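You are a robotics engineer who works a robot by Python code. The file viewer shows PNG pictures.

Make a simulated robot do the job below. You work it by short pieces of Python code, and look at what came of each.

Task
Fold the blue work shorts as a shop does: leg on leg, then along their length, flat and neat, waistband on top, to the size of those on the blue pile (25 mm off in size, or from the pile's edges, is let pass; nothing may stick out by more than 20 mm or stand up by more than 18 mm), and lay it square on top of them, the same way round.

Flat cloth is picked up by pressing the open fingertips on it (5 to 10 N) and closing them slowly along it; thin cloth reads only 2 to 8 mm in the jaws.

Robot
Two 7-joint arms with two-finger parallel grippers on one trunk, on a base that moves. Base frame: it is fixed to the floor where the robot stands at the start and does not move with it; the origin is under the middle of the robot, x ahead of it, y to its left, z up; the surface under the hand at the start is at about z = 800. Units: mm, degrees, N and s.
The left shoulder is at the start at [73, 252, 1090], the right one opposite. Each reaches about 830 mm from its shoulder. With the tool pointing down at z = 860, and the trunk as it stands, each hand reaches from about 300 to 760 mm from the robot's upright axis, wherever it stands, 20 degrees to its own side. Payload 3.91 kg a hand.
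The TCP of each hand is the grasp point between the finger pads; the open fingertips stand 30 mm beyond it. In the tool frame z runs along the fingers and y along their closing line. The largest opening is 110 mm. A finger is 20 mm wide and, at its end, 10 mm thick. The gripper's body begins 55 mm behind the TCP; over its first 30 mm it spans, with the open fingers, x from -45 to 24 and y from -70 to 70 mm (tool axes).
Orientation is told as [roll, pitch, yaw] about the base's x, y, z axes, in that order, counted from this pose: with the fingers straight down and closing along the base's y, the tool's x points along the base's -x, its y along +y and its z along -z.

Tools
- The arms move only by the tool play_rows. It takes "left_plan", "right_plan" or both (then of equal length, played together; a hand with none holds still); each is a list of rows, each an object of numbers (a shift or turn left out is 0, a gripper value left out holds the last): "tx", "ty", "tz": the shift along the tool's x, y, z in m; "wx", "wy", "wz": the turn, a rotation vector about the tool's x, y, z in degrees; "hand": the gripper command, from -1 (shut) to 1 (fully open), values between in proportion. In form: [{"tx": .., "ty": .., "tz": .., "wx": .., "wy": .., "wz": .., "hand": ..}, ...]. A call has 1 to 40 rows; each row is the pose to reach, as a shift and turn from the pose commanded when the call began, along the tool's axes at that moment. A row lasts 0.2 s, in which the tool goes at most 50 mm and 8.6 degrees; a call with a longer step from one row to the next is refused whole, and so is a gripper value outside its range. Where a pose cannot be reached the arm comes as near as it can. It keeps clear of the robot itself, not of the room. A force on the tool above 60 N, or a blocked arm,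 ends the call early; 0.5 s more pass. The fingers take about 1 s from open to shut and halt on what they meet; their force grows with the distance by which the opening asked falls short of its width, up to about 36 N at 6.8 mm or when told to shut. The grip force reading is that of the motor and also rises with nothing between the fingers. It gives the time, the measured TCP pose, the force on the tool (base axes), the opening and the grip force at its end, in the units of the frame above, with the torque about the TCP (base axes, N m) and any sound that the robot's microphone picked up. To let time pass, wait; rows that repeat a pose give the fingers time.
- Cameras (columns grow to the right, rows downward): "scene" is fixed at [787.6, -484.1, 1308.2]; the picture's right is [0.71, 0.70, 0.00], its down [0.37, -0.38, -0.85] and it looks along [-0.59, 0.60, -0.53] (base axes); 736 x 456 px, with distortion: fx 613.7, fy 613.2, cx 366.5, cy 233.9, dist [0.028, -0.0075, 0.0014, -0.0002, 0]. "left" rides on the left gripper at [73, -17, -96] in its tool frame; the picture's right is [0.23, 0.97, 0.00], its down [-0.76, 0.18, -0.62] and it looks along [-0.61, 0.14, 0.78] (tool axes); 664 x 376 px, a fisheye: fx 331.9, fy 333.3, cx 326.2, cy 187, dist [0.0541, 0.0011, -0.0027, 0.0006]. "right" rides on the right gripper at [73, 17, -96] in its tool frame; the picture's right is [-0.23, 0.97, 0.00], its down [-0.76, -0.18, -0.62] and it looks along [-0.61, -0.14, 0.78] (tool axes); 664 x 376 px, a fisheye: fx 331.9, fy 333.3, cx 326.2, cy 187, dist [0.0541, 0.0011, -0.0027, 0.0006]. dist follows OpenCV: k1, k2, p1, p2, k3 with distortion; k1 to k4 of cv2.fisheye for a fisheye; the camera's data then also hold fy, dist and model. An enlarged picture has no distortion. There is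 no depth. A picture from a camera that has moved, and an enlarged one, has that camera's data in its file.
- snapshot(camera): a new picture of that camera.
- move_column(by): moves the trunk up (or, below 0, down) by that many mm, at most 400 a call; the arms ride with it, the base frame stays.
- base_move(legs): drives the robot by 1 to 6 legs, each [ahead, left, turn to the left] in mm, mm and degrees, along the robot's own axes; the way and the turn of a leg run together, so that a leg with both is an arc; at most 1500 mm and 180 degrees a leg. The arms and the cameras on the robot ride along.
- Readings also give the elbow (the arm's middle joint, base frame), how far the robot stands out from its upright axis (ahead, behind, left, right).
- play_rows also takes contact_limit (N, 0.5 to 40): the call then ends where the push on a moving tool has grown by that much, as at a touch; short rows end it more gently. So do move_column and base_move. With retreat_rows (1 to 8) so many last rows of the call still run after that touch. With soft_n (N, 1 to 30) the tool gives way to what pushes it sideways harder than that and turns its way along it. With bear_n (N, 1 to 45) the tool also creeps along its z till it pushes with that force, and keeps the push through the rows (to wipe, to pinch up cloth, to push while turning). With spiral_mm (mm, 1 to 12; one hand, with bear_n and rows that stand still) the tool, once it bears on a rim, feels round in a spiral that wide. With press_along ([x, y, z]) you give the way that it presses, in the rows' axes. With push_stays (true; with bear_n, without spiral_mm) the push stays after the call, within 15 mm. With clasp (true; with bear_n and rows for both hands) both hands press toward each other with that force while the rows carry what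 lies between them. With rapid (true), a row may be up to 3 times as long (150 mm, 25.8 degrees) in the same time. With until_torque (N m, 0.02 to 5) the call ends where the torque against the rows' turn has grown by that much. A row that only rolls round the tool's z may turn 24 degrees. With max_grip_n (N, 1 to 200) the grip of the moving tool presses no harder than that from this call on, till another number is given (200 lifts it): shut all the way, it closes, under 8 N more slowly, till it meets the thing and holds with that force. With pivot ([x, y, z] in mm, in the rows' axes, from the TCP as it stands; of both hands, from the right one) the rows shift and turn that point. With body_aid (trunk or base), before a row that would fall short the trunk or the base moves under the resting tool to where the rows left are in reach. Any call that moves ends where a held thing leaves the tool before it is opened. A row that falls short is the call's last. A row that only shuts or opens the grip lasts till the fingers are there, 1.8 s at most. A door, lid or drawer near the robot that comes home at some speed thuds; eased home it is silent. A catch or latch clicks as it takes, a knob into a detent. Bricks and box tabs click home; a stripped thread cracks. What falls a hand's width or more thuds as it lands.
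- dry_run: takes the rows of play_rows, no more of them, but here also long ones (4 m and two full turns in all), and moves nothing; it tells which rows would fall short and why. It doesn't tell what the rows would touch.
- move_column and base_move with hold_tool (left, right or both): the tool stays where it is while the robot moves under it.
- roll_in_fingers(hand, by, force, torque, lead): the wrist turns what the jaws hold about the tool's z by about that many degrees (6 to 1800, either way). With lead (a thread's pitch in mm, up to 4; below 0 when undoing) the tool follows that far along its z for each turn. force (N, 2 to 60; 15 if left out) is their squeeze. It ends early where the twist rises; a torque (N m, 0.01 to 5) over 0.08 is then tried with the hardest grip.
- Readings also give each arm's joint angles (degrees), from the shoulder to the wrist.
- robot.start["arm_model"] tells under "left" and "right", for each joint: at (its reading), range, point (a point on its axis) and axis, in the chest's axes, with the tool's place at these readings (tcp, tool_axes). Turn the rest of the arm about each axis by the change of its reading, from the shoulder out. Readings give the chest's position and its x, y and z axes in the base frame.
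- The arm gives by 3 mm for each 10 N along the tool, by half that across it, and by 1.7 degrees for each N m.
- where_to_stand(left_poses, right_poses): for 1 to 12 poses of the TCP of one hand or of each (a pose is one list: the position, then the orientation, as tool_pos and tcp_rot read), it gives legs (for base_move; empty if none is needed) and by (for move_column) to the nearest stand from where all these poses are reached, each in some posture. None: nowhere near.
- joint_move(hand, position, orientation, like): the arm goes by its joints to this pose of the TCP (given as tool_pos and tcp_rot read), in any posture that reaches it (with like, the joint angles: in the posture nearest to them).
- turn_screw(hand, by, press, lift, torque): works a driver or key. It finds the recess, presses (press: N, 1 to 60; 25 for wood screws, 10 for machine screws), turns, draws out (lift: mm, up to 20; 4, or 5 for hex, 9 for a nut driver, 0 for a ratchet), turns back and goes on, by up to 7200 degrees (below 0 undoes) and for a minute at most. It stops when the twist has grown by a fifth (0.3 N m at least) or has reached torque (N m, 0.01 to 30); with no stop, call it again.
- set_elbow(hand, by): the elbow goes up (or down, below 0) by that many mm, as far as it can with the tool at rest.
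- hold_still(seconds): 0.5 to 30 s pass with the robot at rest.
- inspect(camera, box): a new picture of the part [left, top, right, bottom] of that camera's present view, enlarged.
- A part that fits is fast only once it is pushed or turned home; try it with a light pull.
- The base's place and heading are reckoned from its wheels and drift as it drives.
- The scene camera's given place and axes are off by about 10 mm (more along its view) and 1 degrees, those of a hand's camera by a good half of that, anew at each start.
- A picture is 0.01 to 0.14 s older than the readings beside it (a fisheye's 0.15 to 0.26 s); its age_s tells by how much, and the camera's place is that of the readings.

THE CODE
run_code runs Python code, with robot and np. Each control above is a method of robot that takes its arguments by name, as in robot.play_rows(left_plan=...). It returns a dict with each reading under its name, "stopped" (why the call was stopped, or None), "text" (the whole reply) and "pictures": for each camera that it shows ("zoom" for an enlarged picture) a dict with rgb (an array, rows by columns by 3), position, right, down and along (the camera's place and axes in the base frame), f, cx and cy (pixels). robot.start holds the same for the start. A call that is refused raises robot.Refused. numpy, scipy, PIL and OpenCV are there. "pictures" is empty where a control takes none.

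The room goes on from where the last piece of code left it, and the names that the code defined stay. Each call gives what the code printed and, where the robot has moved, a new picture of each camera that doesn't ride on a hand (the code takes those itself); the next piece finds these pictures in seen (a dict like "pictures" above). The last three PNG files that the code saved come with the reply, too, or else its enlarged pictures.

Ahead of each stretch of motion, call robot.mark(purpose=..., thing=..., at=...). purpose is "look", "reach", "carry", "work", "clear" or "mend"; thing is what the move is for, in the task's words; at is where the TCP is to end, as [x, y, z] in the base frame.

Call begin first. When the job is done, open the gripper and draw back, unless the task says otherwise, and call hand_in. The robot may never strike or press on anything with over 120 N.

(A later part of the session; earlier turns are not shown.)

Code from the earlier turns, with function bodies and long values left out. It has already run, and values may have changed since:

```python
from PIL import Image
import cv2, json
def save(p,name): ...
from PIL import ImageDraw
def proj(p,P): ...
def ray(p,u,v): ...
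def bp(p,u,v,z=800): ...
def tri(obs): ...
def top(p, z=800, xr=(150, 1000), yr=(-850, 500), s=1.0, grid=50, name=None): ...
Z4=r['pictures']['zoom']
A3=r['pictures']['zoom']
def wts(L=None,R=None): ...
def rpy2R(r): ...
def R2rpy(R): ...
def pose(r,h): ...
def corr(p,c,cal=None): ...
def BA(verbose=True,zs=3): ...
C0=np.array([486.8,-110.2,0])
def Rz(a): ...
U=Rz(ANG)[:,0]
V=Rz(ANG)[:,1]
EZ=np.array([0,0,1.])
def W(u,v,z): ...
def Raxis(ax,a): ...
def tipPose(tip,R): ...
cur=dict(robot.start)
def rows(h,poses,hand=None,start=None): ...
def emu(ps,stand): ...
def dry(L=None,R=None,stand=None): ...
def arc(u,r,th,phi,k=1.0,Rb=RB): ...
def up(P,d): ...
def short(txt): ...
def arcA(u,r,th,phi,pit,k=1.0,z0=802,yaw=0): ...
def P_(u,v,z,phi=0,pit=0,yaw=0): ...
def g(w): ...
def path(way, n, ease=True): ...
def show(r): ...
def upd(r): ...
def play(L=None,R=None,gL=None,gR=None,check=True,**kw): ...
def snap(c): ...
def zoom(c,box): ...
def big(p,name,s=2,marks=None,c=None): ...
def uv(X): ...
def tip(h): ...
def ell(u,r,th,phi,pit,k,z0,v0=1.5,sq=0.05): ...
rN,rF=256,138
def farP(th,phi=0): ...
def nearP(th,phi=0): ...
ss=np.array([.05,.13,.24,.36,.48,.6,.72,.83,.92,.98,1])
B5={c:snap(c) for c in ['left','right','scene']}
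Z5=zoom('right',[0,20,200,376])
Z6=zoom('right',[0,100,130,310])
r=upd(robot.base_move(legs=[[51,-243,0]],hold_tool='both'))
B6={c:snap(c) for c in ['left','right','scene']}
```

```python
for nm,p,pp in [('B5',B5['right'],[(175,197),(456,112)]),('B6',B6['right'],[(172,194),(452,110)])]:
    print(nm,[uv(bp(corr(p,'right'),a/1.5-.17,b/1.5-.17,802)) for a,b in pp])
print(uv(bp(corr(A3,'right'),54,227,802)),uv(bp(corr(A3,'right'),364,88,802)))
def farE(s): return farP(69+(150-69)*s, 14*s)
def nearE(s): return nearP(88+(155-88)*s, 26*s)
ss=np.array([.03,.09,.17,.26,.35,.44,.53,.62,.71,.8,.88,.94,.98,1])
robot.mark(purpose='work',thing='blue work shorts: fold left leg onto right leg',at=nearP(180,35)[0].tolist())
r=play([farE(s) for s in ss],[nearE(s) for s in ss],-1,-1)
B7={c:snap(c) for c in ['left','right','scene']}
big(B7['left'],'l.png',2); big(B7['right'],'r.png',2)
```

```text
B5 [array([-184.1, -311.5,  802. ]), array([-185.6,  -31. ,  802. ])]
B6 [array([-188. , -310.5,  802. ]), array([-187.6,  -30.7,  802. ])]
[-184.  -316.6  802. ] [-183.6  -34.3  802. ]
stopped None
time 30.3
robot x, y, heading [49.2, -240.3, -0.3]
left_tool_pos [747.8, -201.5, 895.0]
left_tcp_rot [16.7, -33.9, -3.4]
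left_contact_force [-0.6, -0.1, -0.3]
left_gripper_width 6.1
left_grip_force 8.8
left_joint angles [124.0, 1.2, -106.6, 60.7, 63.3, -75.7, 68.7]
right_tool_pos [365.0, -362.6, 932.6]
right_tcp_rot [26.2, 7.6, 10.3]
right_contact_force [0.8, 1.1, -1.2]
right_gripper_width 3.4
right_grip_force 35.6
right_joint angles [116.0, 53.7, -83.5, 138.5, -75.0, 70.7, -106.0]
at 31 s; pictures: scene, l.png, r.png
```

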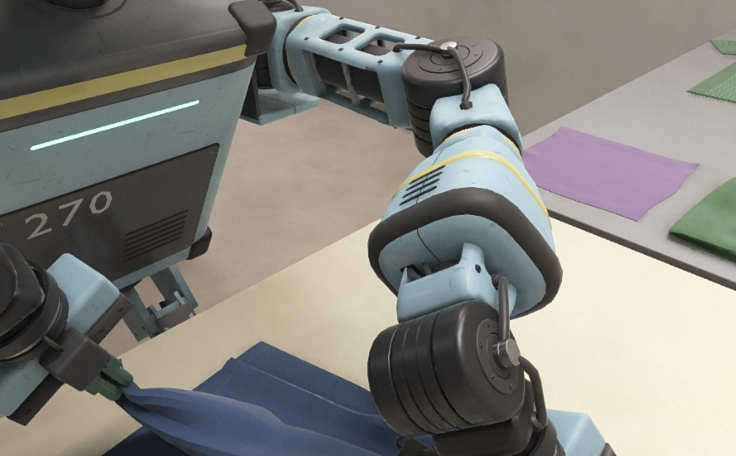

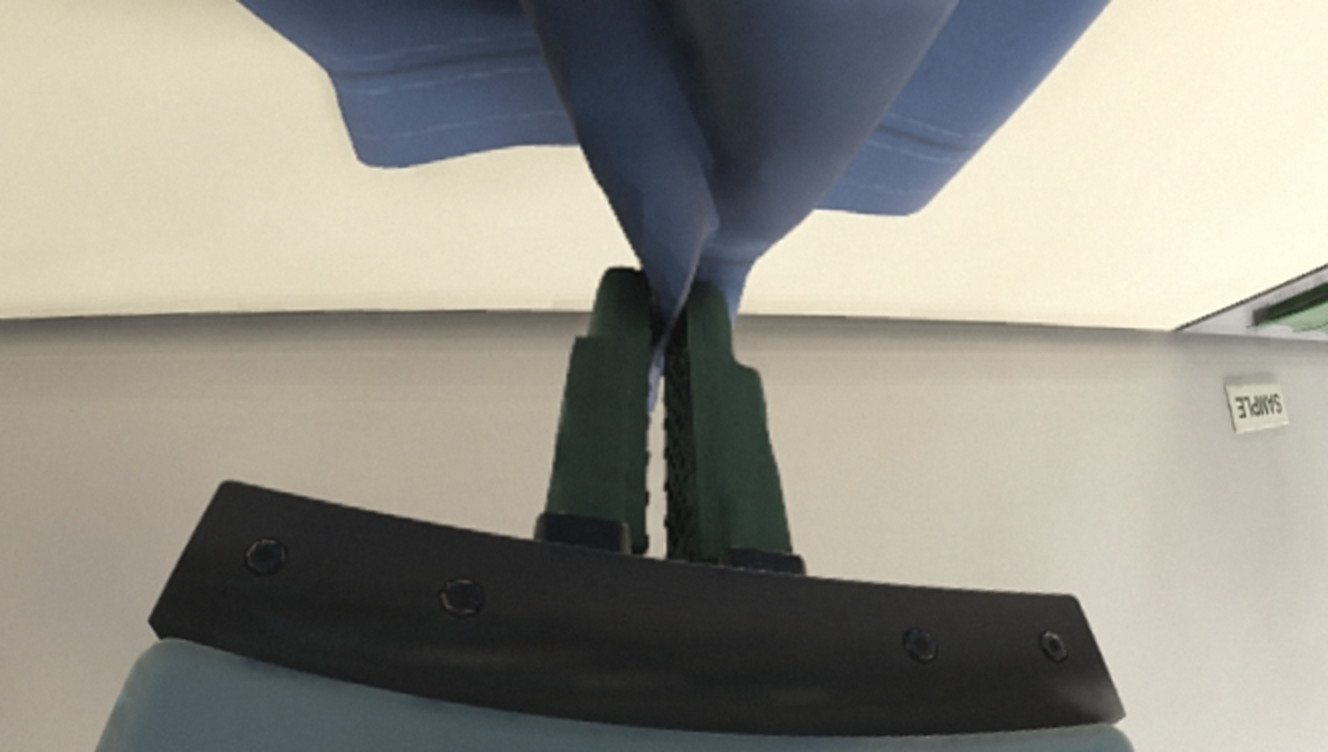

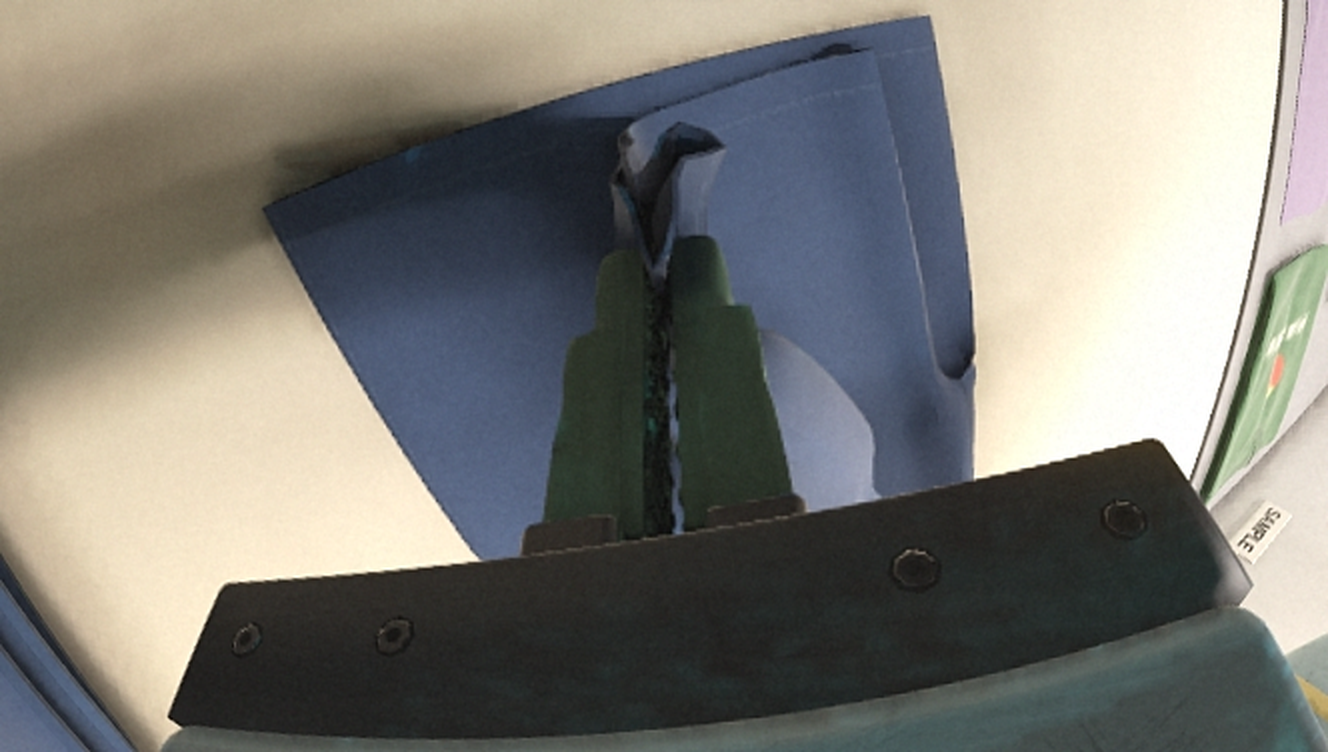

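```python
def topuv(p,c,z=804,ur=(-260,360),vr=(-420,100),s=1.6,name=None,grid=50):
    q=corr(p,c)
    us=np.arange(ur[1],ur[0],-1/s); vs=np.arange(vr[1],vr[0],-1/s)
    A,B=np.meshgrid(us,vs,indexing='ij'); P=C0+A[...,None]*U+B[...,None]*V+z*EZ
    m=np.nan_to_num(proj(q,P).astype(np.float32),nan=-1e4)
    I=Image.fromarray(cv2.remap(p['rgb'].astype(np.uint8),m[...,0],m[...,1],cv2.INTER_CUBIC)); D=ImageDraw.Draw(I,'RGBA')
    for x in range(int(np.ceil(ur[0]/grid))*grid,ur[1]+1,grid):
        r_=(ur[1]-x)*s; D.line([(0,r_),(I.width,r_)],fill=(255,0,0,70)); D.text((2,r_-11),str(x),fill=(255,0,0,255))
    for y in range(int(np.ceil(vr[0]/grid))*grid,vr[1]+1,grid):
        c_=(vr[1]-y)*s; D.line([(c_,0),(c_,I.height)],fill=(255,0,0,70)); D.text((c_+2,2),str(y),fill=(255,0,0,255))
    if name: I.save(name)
    return I
def hcat(ims,name):
    H=max(i.height for i in ims); O=Image.new('RGB',(sum(i.width for i in ims),H)); x=0
    for i in ims: O.paste(i,(x,0)); x+=i.width
    O.save(name)
zl=zoom('left',[60,0,600,200])
hcat([topuv(B7['right'],'right',s=1.4),topuv(zl,'left',s=1.4)],'t1.png')
save(zoom('scene',[80,300,440,456]),'z1.png'); save(zl,'z2.png')
```

```text
at 31 s; pictures: t1.png, z1.png, z2.png
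```

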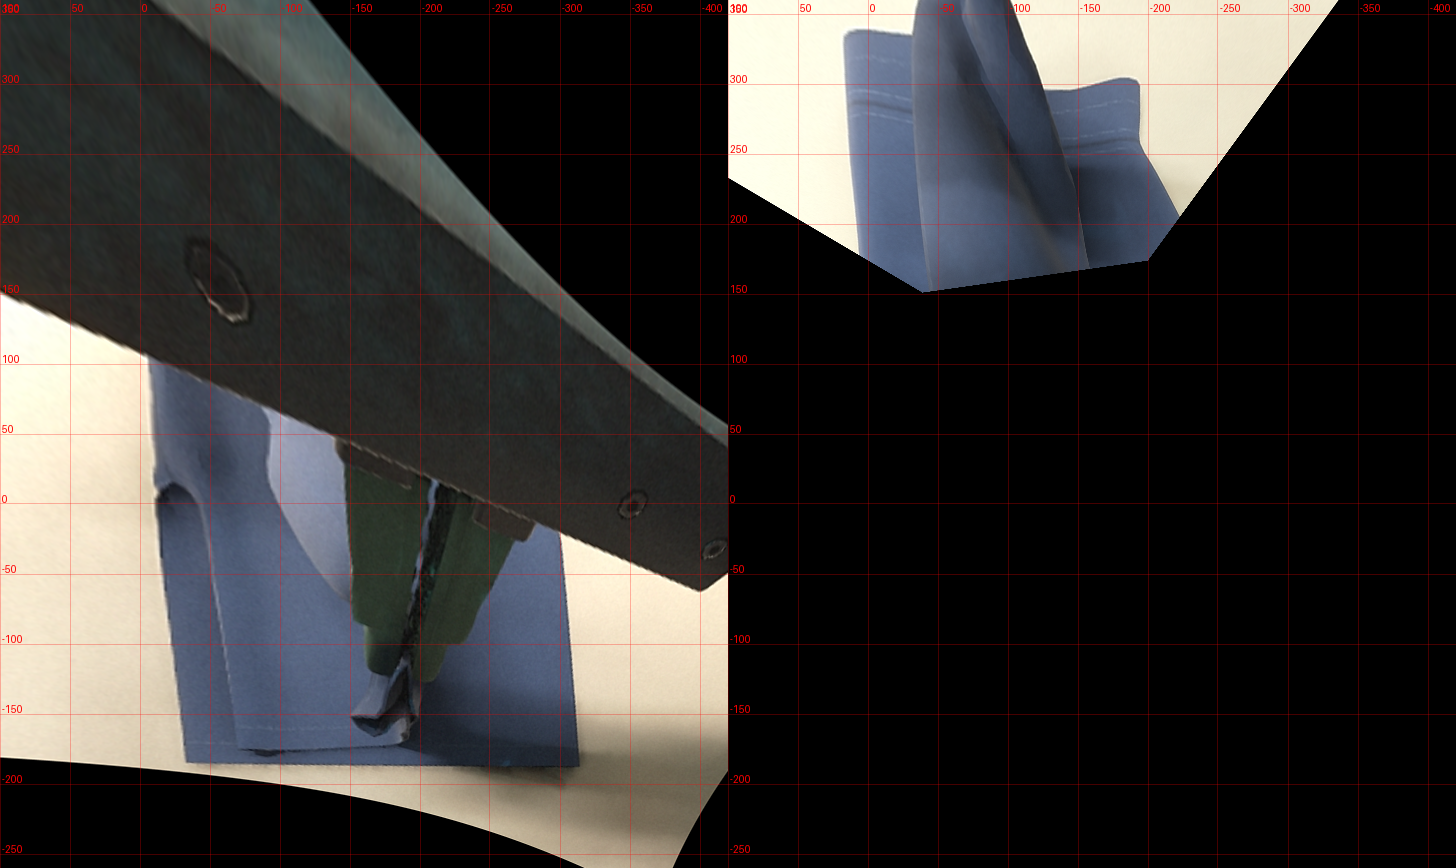

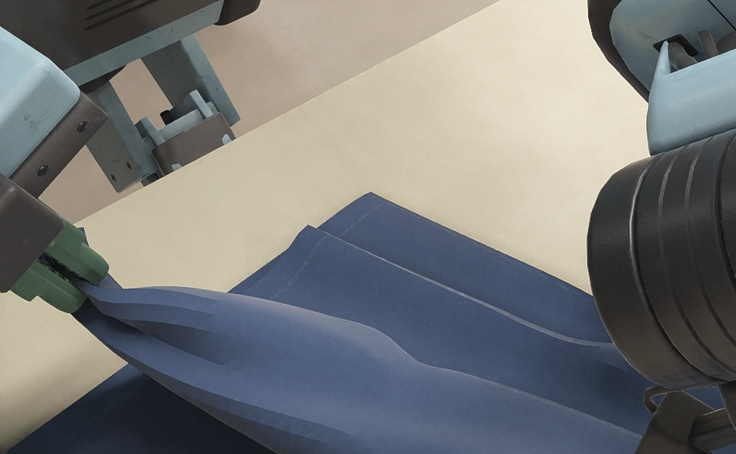

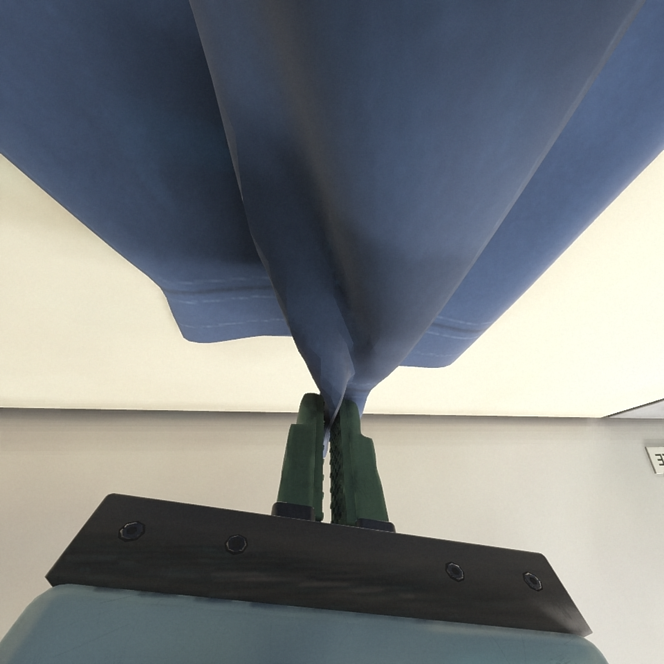

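```python
robot.mark(purpose='mend',thing='blue work shorts: lift the top leg and lay it again, edge on edge',at=P_(-159,-150,928,24,-8)[0].tolist())
Lw=[pose(cur,'left'),P_(267,-68,911,8,35),P_(267,-5,935,2,35)]
Rw=[pose(cur,'right'),P_(-155,-128,992,14,-15),P_(-156,-12,1051,4,-20)]
Ld=[Lw[-1],P_(268,-28,922,5,35),P_(269,-54,899,9,35),P_(270,-76,875,12,35)]
Rd=[Rw[-1],P_(-158,-50,1023,9,-18),P_(-159,-100,976,17,-13),P_(-160,-147,928,24,-8)]
r=play(path(Lw,12)+path(Ld,12),path(Rw,12)+path(Rd,12),-1,-1)
B8={c:snap(c) for c in ['left','right','scene']}
zl=zoom('left',[60,0,600,200])
hcat([topuv(B8['right'],'right',s=1.4),topuv(zl,'left',s=1.4)],'t1.png')
big(B8['right'],'r.png',1.5); save(zoom('scene',[80,250,480,456]),'z1.png')
```

```text
stopped None
time 36.0
robot x, y, heading [49.1, -240.3, -0.3]
left_tool_pos [746.1, -162.4, 899.7]
left_tcp_rot [14.6, -34.2, -1.4]
left_contact_force [-1.0, 0.0, -0.2]
left_gripper_width 6.1
left_grip_force 8.7
left_joint angles [126.0, 8.3, -107.8, 68.3, 63.9, -74.1, 71.0]
right_tool_pos [349.9, -285.4, 955.4]
right_tcp_rot [24.2, 7.2, 9.3]
right_contact_force [0.8, 1.1, -1.2]
right_gripper_width 3.4
right_grip_force 36.5
right_joint angles [124.0, 36.4, -86.2, 136.3, -76.7, 67.7, -89.1]
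at 36 s; pictures: scene, t1.png, r.png, z1.png
```

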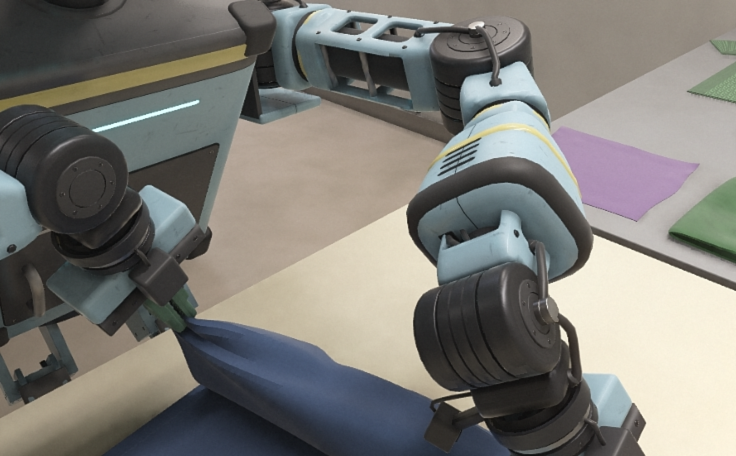

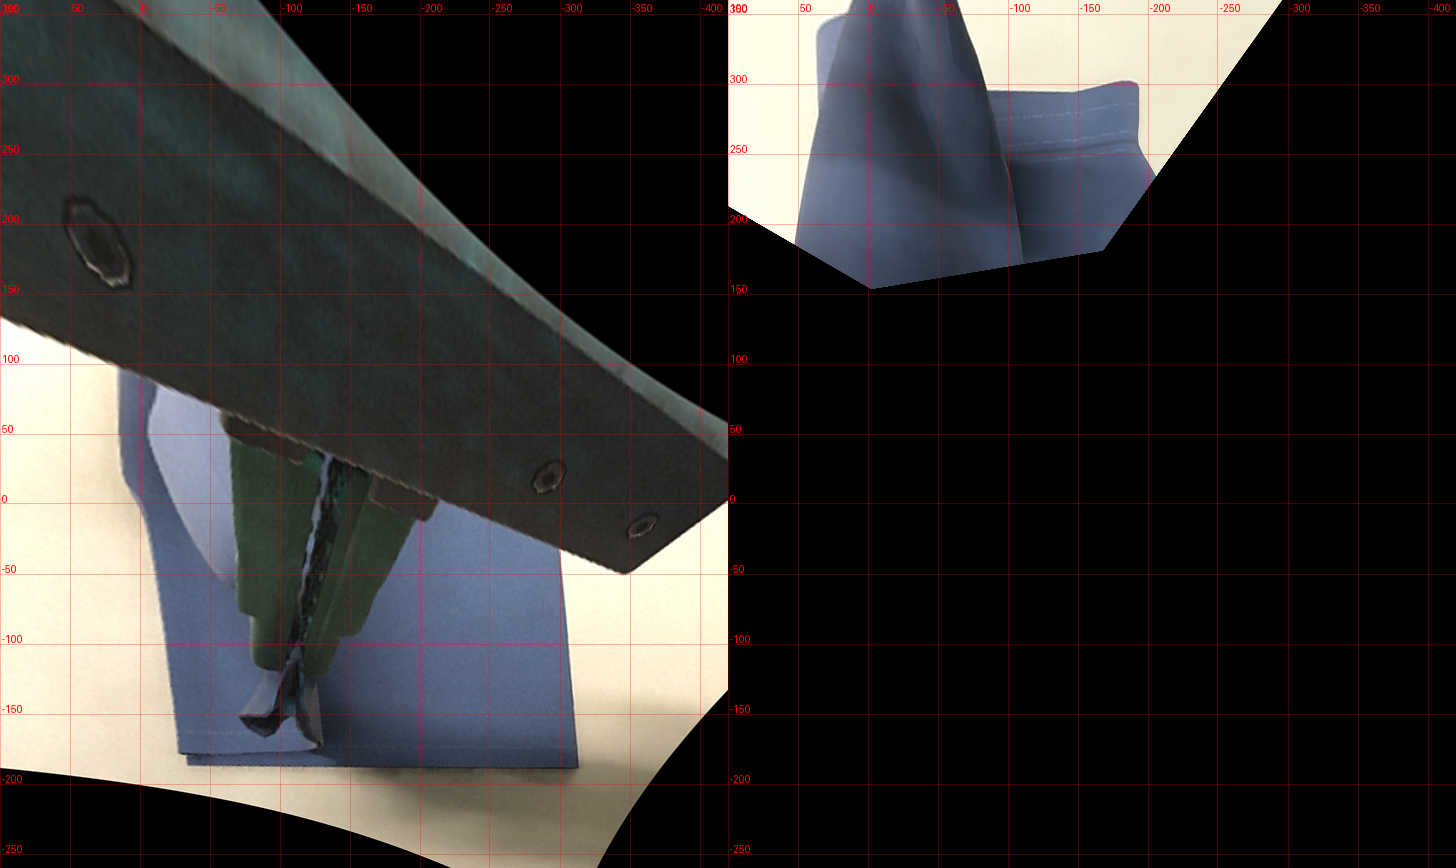

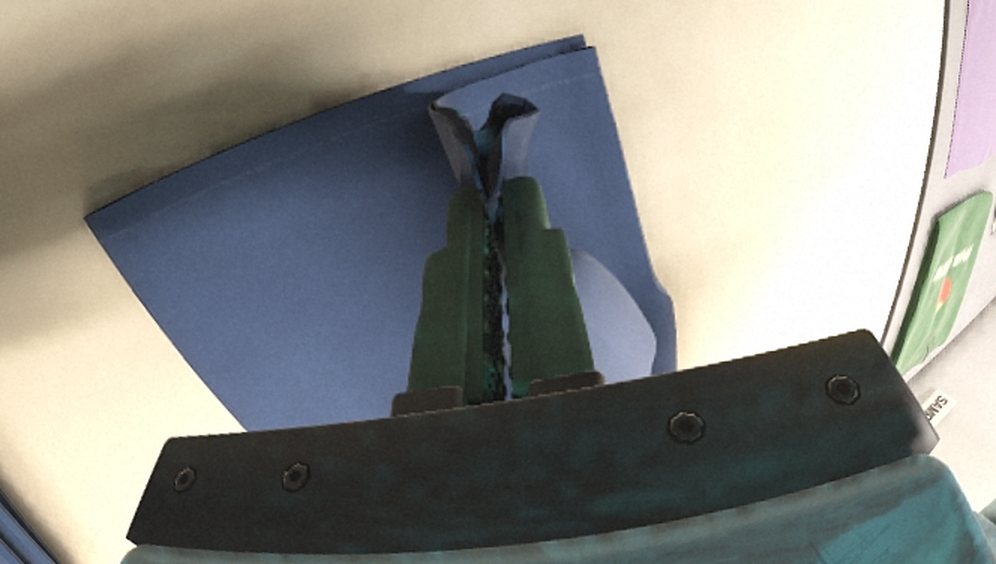

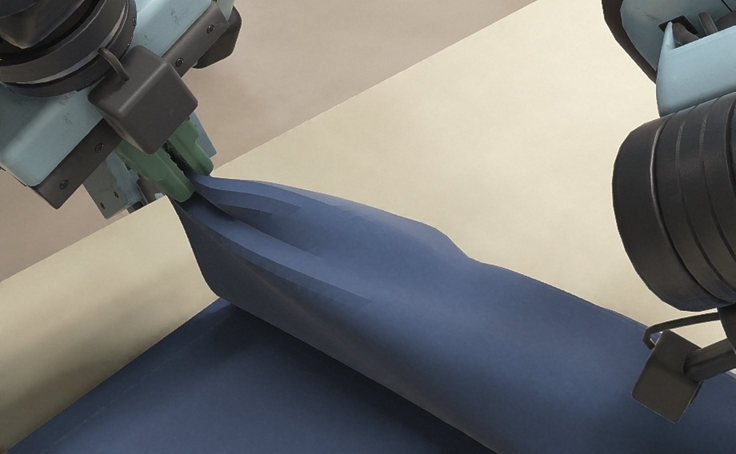

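```python
robot.mark(purpose='work',thing='blue work shorts: fold left leg onto right leg',at=P_(-165,-244,830,42,0)[0].tolist())
Ld=[pose(cur,'left'),P_(270,-103,851,17,35),P_(270,-123,830,22,35)]
Rd=[pose(cur,'right'),P_(-163,-200,877,34,-4),P_(-165,-244,830,42,0)]
r=play(path(Ld,9),path(Rd,9),-1,-1)
B9={c:snap(c) for c in ['left','right','scene']}
zl=zoom('left',[60,0,600,200])
hcat([topuv(B9['right'],'right',s=1.4),topuv(zl,'left',s=1.4)],'t1.png')
big(B9['right'],'r.png',1.5); big(B9['left'],'l.png',1.5)
```

```text
stopped None
time 38.5
robot x, y, heading [49.1, -240.3, -0.3]
left_tool_pos [751.8, -214.1, 852.2]
left_tcp_rot [26.6, -31.9, -8.7]
left_contact_force [-3.5, -1.6, -0.3]
left_gripper_width 6.1
left_grip_force 8.9
left_joint angles [118.9, -8.1, -111.1, 46.9, 61.8, -76.7, 63.5]
right_tool_pos [353.6, -391.1, 851.9]
right_tcp_rot [42.0, -0.5, 6.4]
right_contact_force [3.2, 3.7, -1.4]
right_gripper_width 3.4
right_grip_force 35.9
right_joint angles [100.1, 71.4, -92.3, 142.4, -88.9, 44.8, -124.8]
at 38 s; pictures: scene, t1.png, r.png, l.png
```

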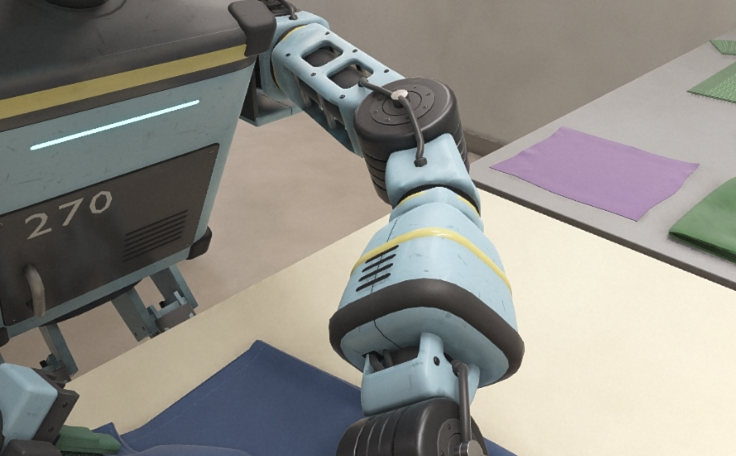

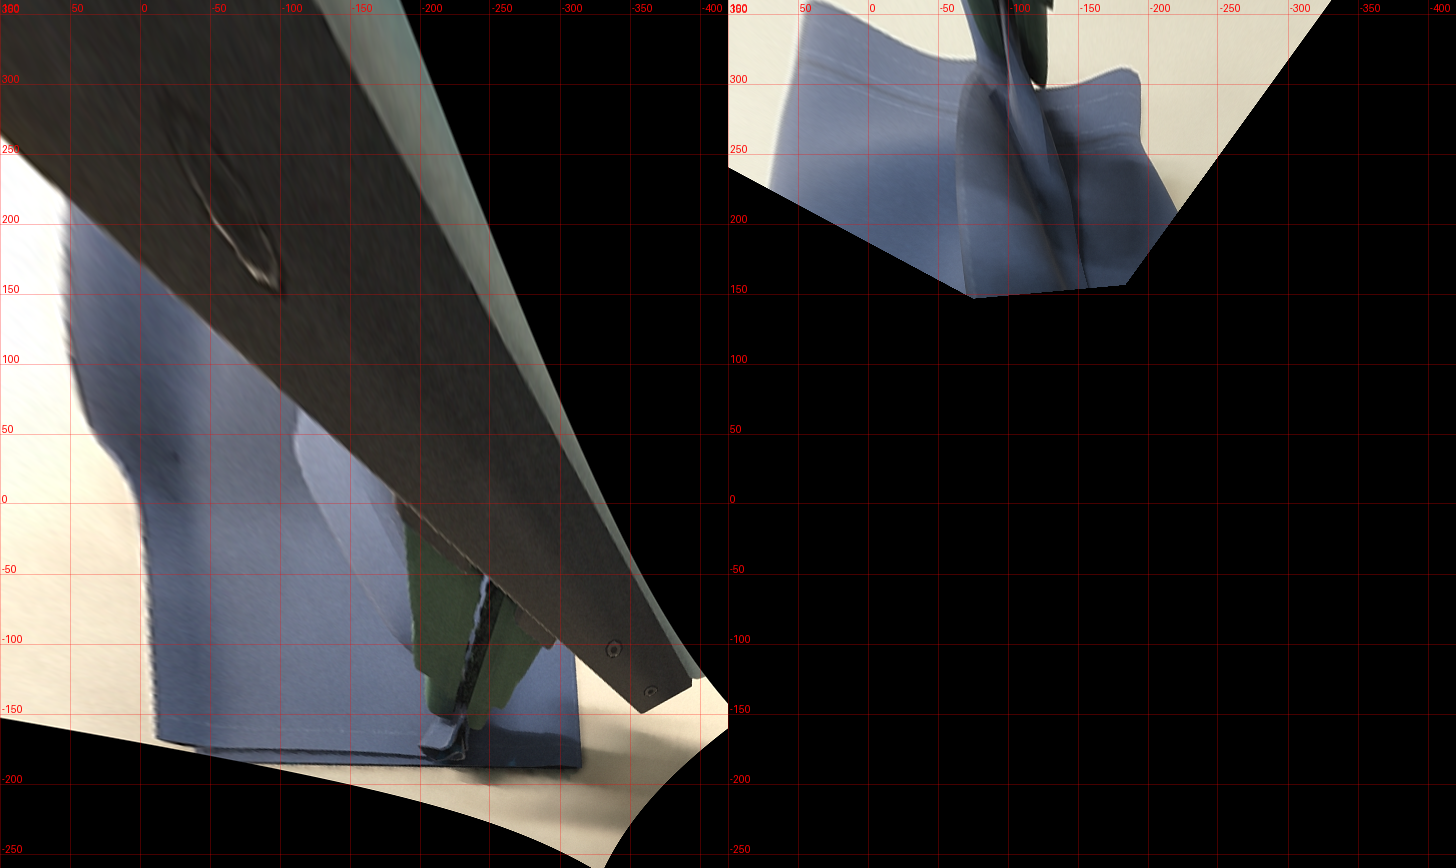

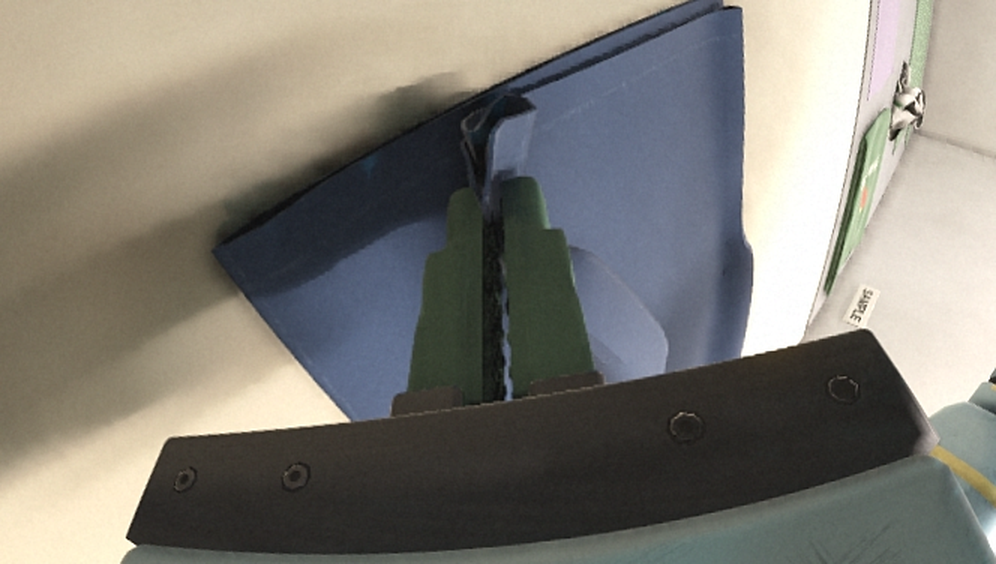

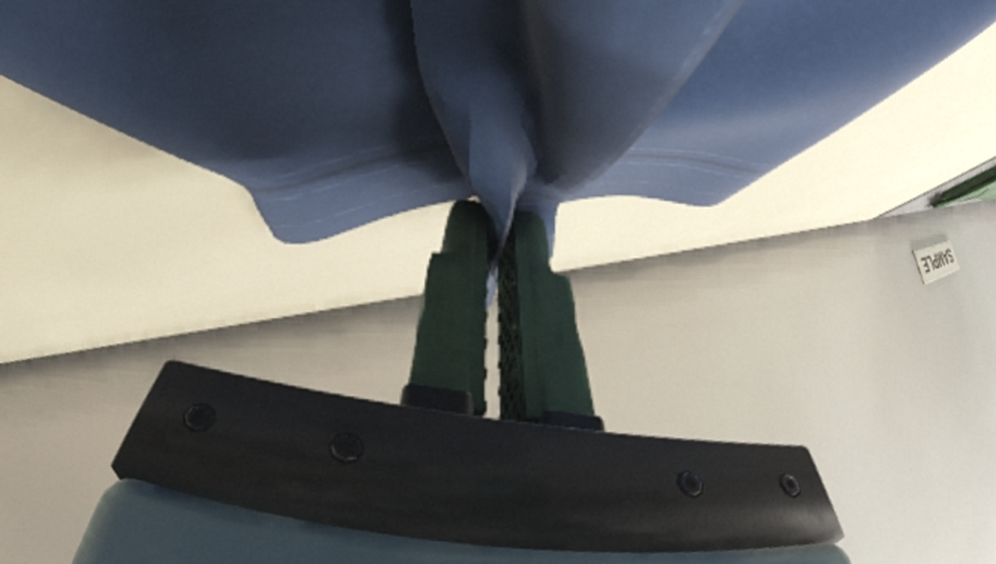

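```python
Lend=P_(255,-140,940,12,30); Rend=P_(-150,-280,940,20,0)
robot.mark(purpose='clear',thing='blue work shorts: let go of the top leg',at=Rend[0].tolist())
L=[P_(269,-123,830,22,35),P_(268,-124,831,22,35),P_(268,-126,833,22,35),P_(268,-128,836,22,35)]
R=[P_(-164,-244,830,42,0),P_(-163,-245,831,42,0),P_(-163,-248,834,42,0),P_(-163,-252,838,42,0)]
L+=path([L[-1],P_(264,-145,875,19,34),Lend],9); R+=path([R[-1],P_(-162,-282,875,36,0),Rend],9)
gs=[g(12),g(24),g(36),g(46)]+[g(56),g(66),g(76)]+[g(86)]*6
r=play(L,R,gs,gs)
B10={c:snap(c) for c in ['left','right','scene']}
zl=zoom('left',[60,0,600,200])
hcat([topuv(B10['right'],'right',s=1.4,z=808),topuv(zl,'left',s=1.4,z=808)],'t1.png')
big(B10['right'],'r.png',1.5); save(zl,'l.png')
```

```text
stopped None
time 42.0
robot x, y, heading [49.1, -240.3, -0.3]
left_tool_pos [742.3, -227.0, 965.6]
left_tcp_rot [13.7, -29.4, -0.7]
left_contact_force [0.1, 0.0, 0.0]
left_gripper_width 86.0
left_grip_force 0.1
left_joint angles [129.2, -2.9, -100.6, 53.5, 71.6, -82.3, 61.5]
right_tool_pos [370.3, -415.2, 967.9]
right_tcp_rot [20.1, 0.5, 6.6]
right_contact_force [0.1, 0.5, -0.8]
right_gripper_width 86.4
right_grip_force 0.0
right_joint angles [123.6, 63.0, -80.5, 142.8, -73.1, 77.1, -106.4]
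at 42 s; pictures: scene, t1.png, r.png, l.png
```

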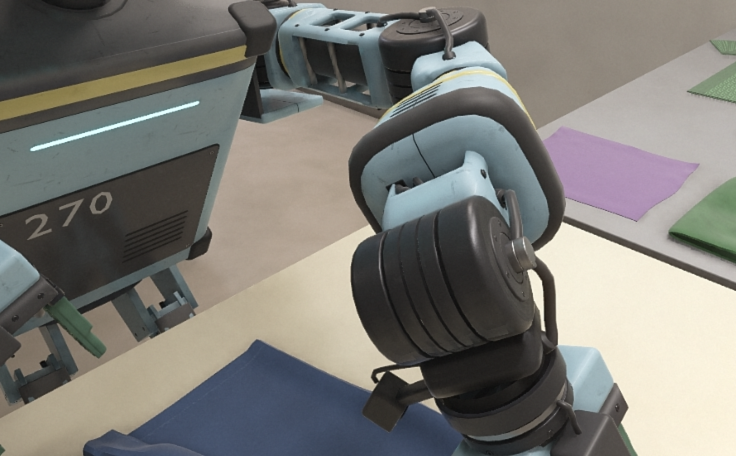

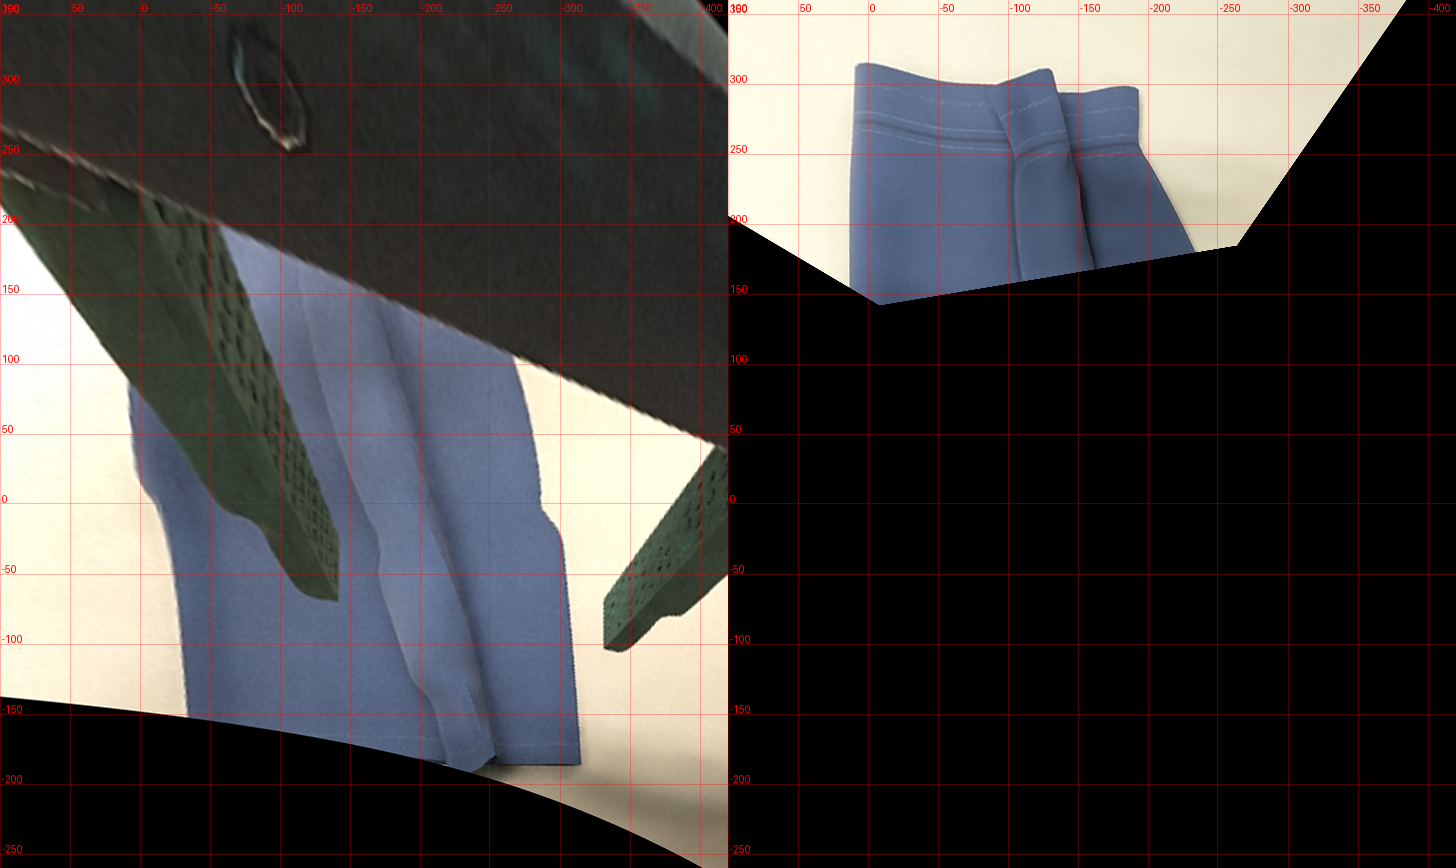

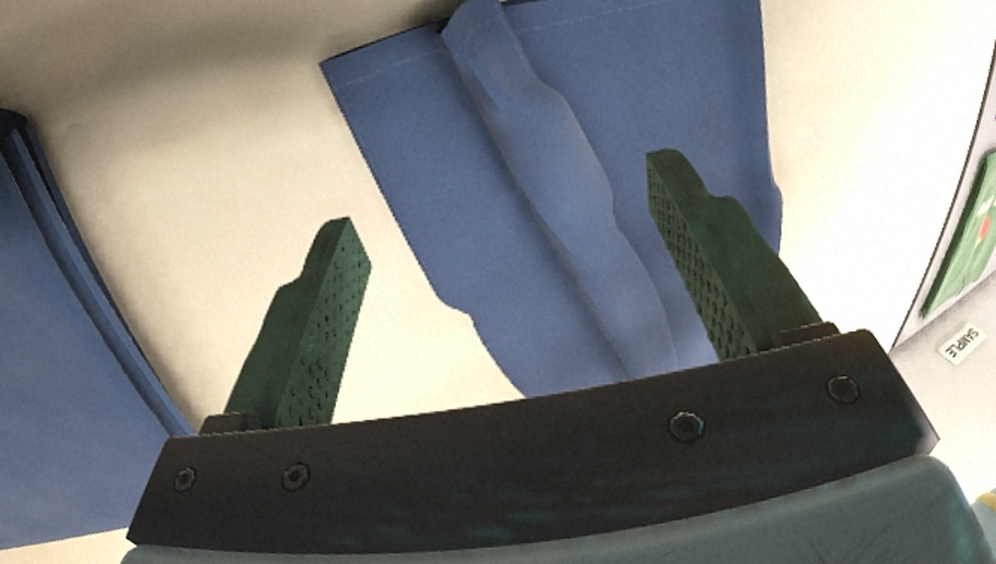

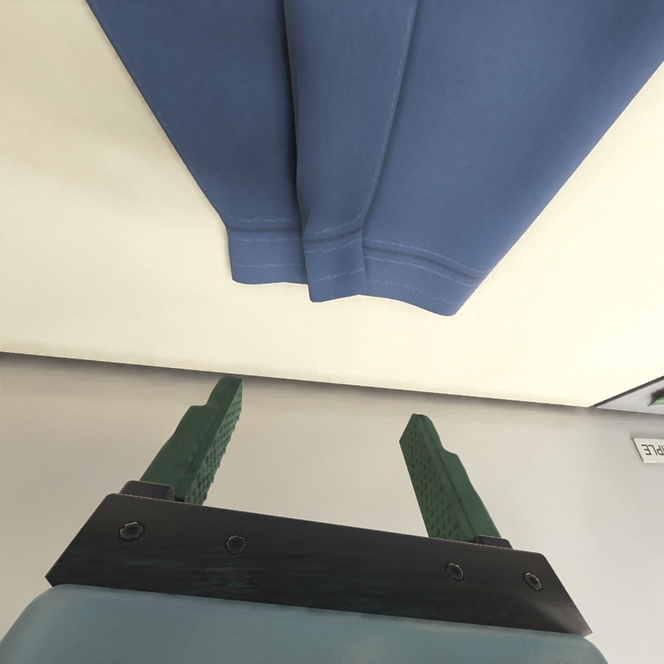

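```python
Z8=zoom('right',[0,0,160,376]); save(Z8,'z1.png')
Z9=zoom('right',[200,0,480,280]); save(Z9,'z2.png')
save(zoom('scene',[60,380,220,456]),'z3.png')
```

```text
at 42 s; pictures: z1.png, z2.png, z3.png
```

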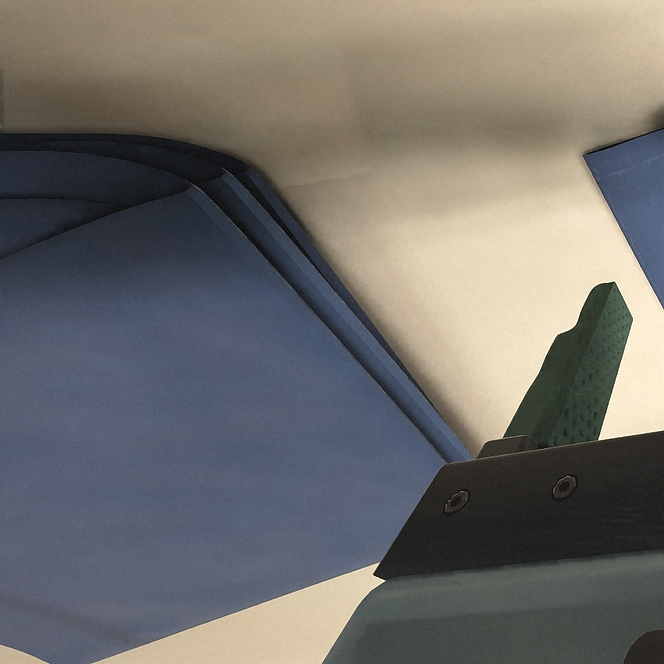

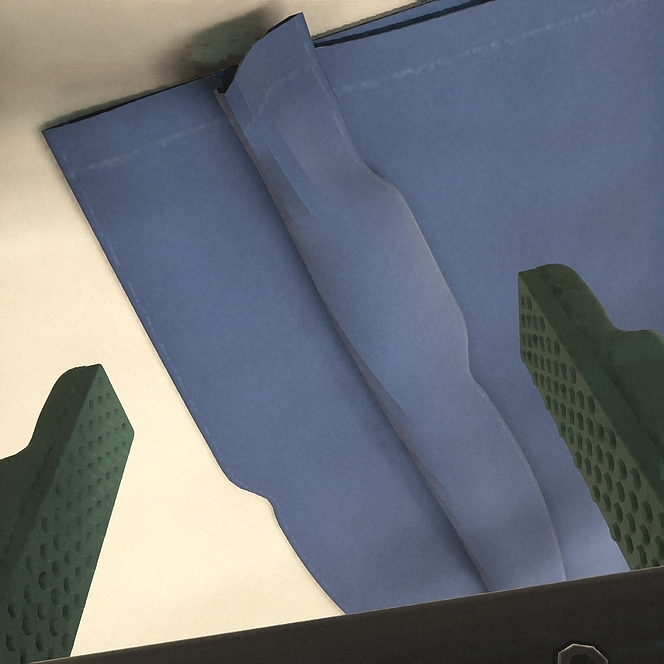

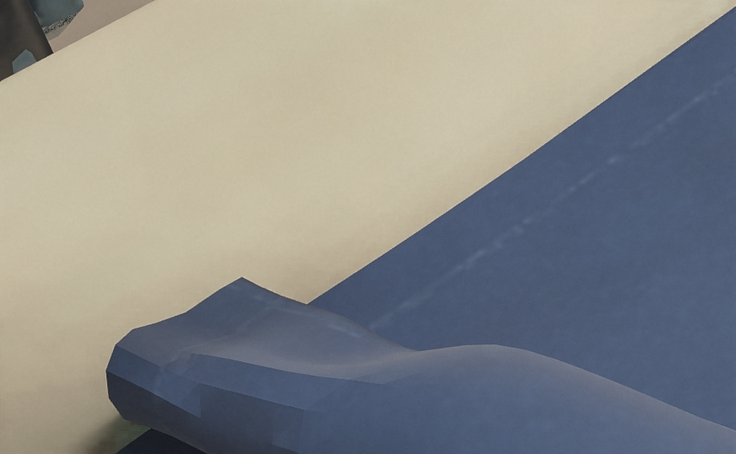

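```python
cz=lambda p:corr(p,'right')
obs={'junction':[(Z4,225,197),(Z5,258,230),(Z8,192,186)],'botfold':[(Z4,262,182),(Z5,299,224),(Z8,248,168)],'midfold':[(Z4,246,189),(Z5,284,226),(Z8,226,173)],
 'waistfar':[(Z4,259,431),(Z5,178,453)],'waistnear':[(Z4,96,326),(Z5,93,319)],'foldfar':[(Z4,428,406),(Z5,361,452)],'hem':[(Z4,28,226),(Z5,95,229)],'hem2':[(Z4,15,201),(Z5,99,210)],'hem3':[(Z4,61,181),(Z5,145,201)]}
for k,o in obs.items():
    X,e=tri([(cz(p),a,b) for p,a,b in o]); print(k,np.round(X),e)
ims=[]
for z in (838,848):
    a=np.array(top(cz(Z4),z=z,xr=(230,650),yr=(-920,-520),s=1.7,grid=0)).astype(float)
    b=np.array(top(cz(Z8),z=z,xr=(230,650),yr=(-920,-520),s=1.7,grid=50)).astype(float)
    ims.append(Image.fromarray(((a+b)/2*1.2).clip(0,255).astype(np.uint8)))
hcat(ims,'t1.png')
hcat([top(cz(p),z=845,xr=(230,650),yr=(-920,-520),s=1.3) for p in (Z4,Z5,Z8)],'t2.png')
X,e=tri([(cz(Z9),303,13),(corr(zoom('scene',[60,380,220,456]),'scene'),242,278)]); print(uv(X),e)
```

```text
junction [ 316. -597.  838.] [1.5, 0.7, 1.5]
botfold [ 316. -598.  800.] [1.0, 0.6, 1.4]
midfold [ 316. -598.  817.] [2.1, 1.1, 2.0]
waistfar [ 572. -852.  848.] [0.3, 0.3]
waistnear [ 386. -808.  863.] [0.7, 0.7]
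foldfar [ 597. -625.  830.] [1.3, 1.3]
hem [ 299. -571.  950.] [0.5, 0.5]
hem2 [ 355. 1319. 1969.] [0.3, 0.3]
hem3 [  262. -1061.   626.] [0.2, 0.2]
[-194.5 -222.7  814.4] [0.7, 0.7]
at 42 s; pictures: t1.png, t2.png
```

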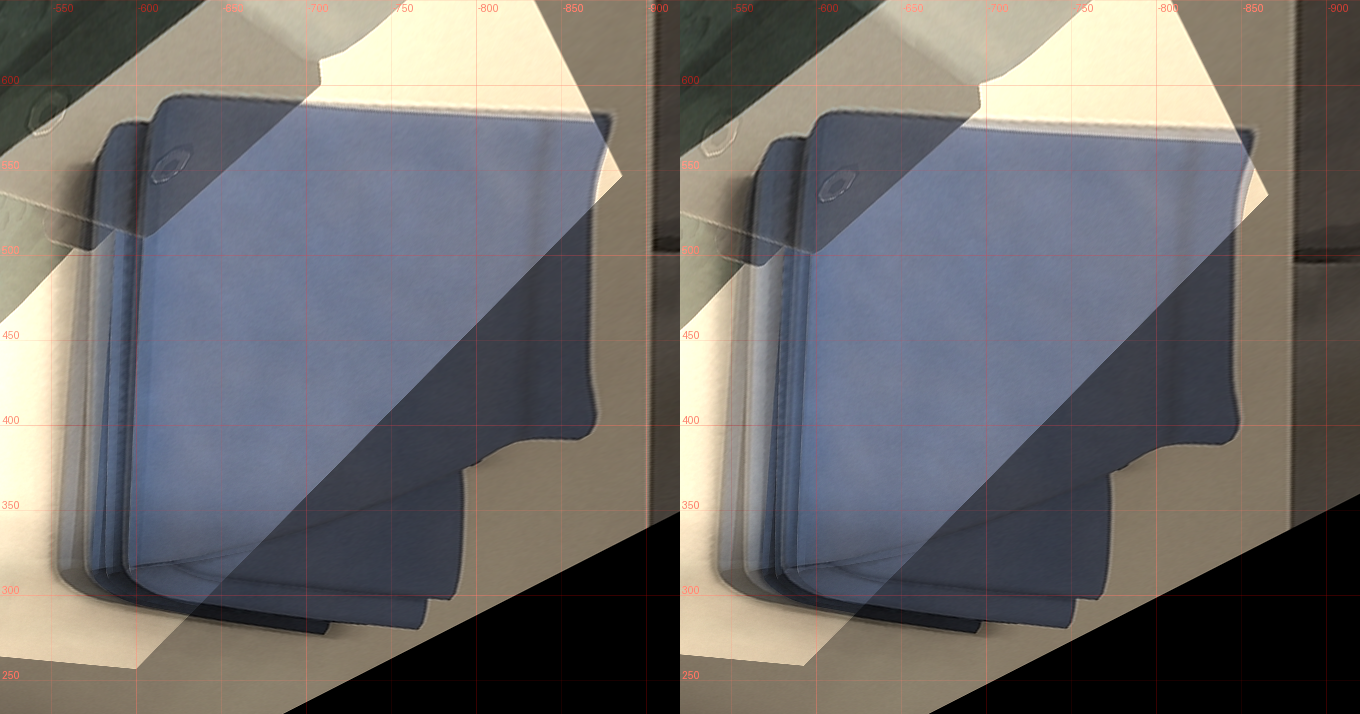

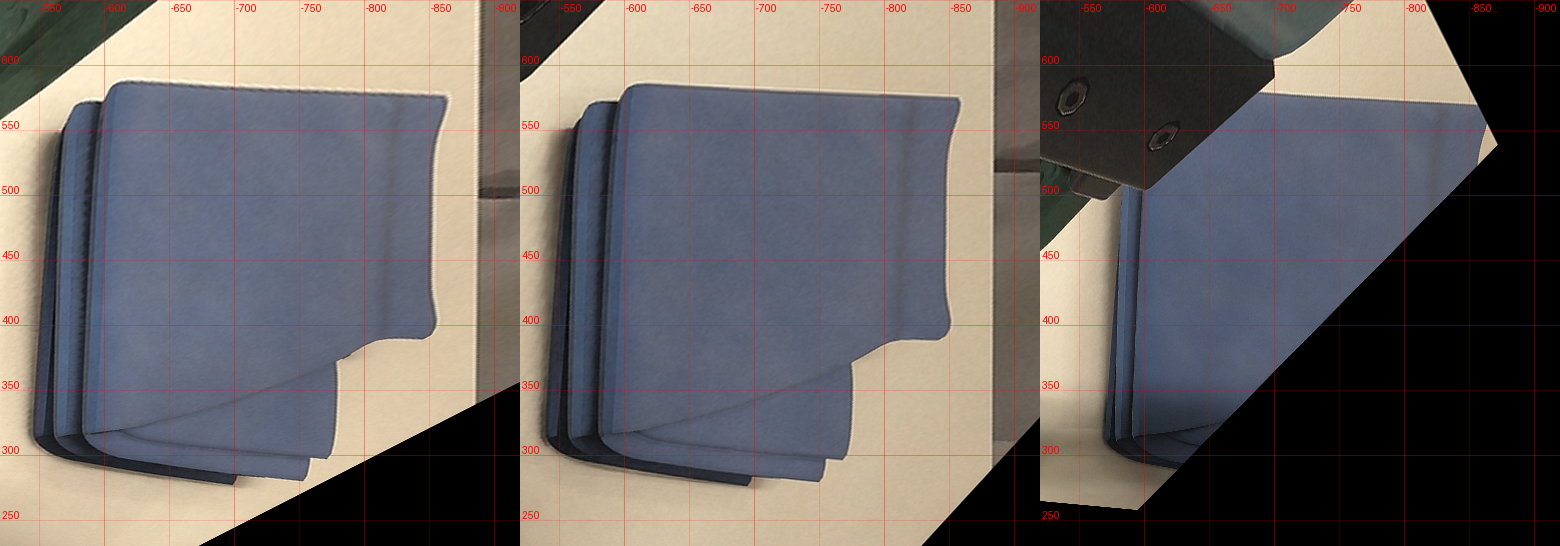

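```python
Z10=zoom('right',[0,0,20,376]); print({k:v for k,v in Z10.items() if k!='rgb'}); save(Z10,'z1.png')
Z11=zoom('right',[0,0,664,376]); print({k:v for k,v in Z11.items() if k!='rgb'}); save(Z11,'z2.png')
Z12=zoom('right',[0,250,20,376]); save(Z12,'z3.png')
```

```text
{'position': array([ 301.5, -439.5, 1064.8]), 'right': array([0.125 , 0.9348, 0.3326]), 'down': array([ 0.8049, -0.2915,  0.5168]), 'along': array([ 0.58  ,  0.203 , -0.7889]), 'f': 366.2, 'cx': 785.1, 'cy': 329.5, 'age_s': 0.234}
{'position': array([ 301.5, -439.5, 1064.8]), 'right': array([0.125 , 0.9348, 0.3326]), 'down': array([ 0.8049, -0.2915,  0.5168]), 'along': array([ 0.58  ,  0.203 , -0.7889]), 'f': 202.3, 'cx': 320.0, 'cy': 330.5, 'age_s': 0.234}
at 42 s; pictures: z1.png, z2.png, z3.png
```

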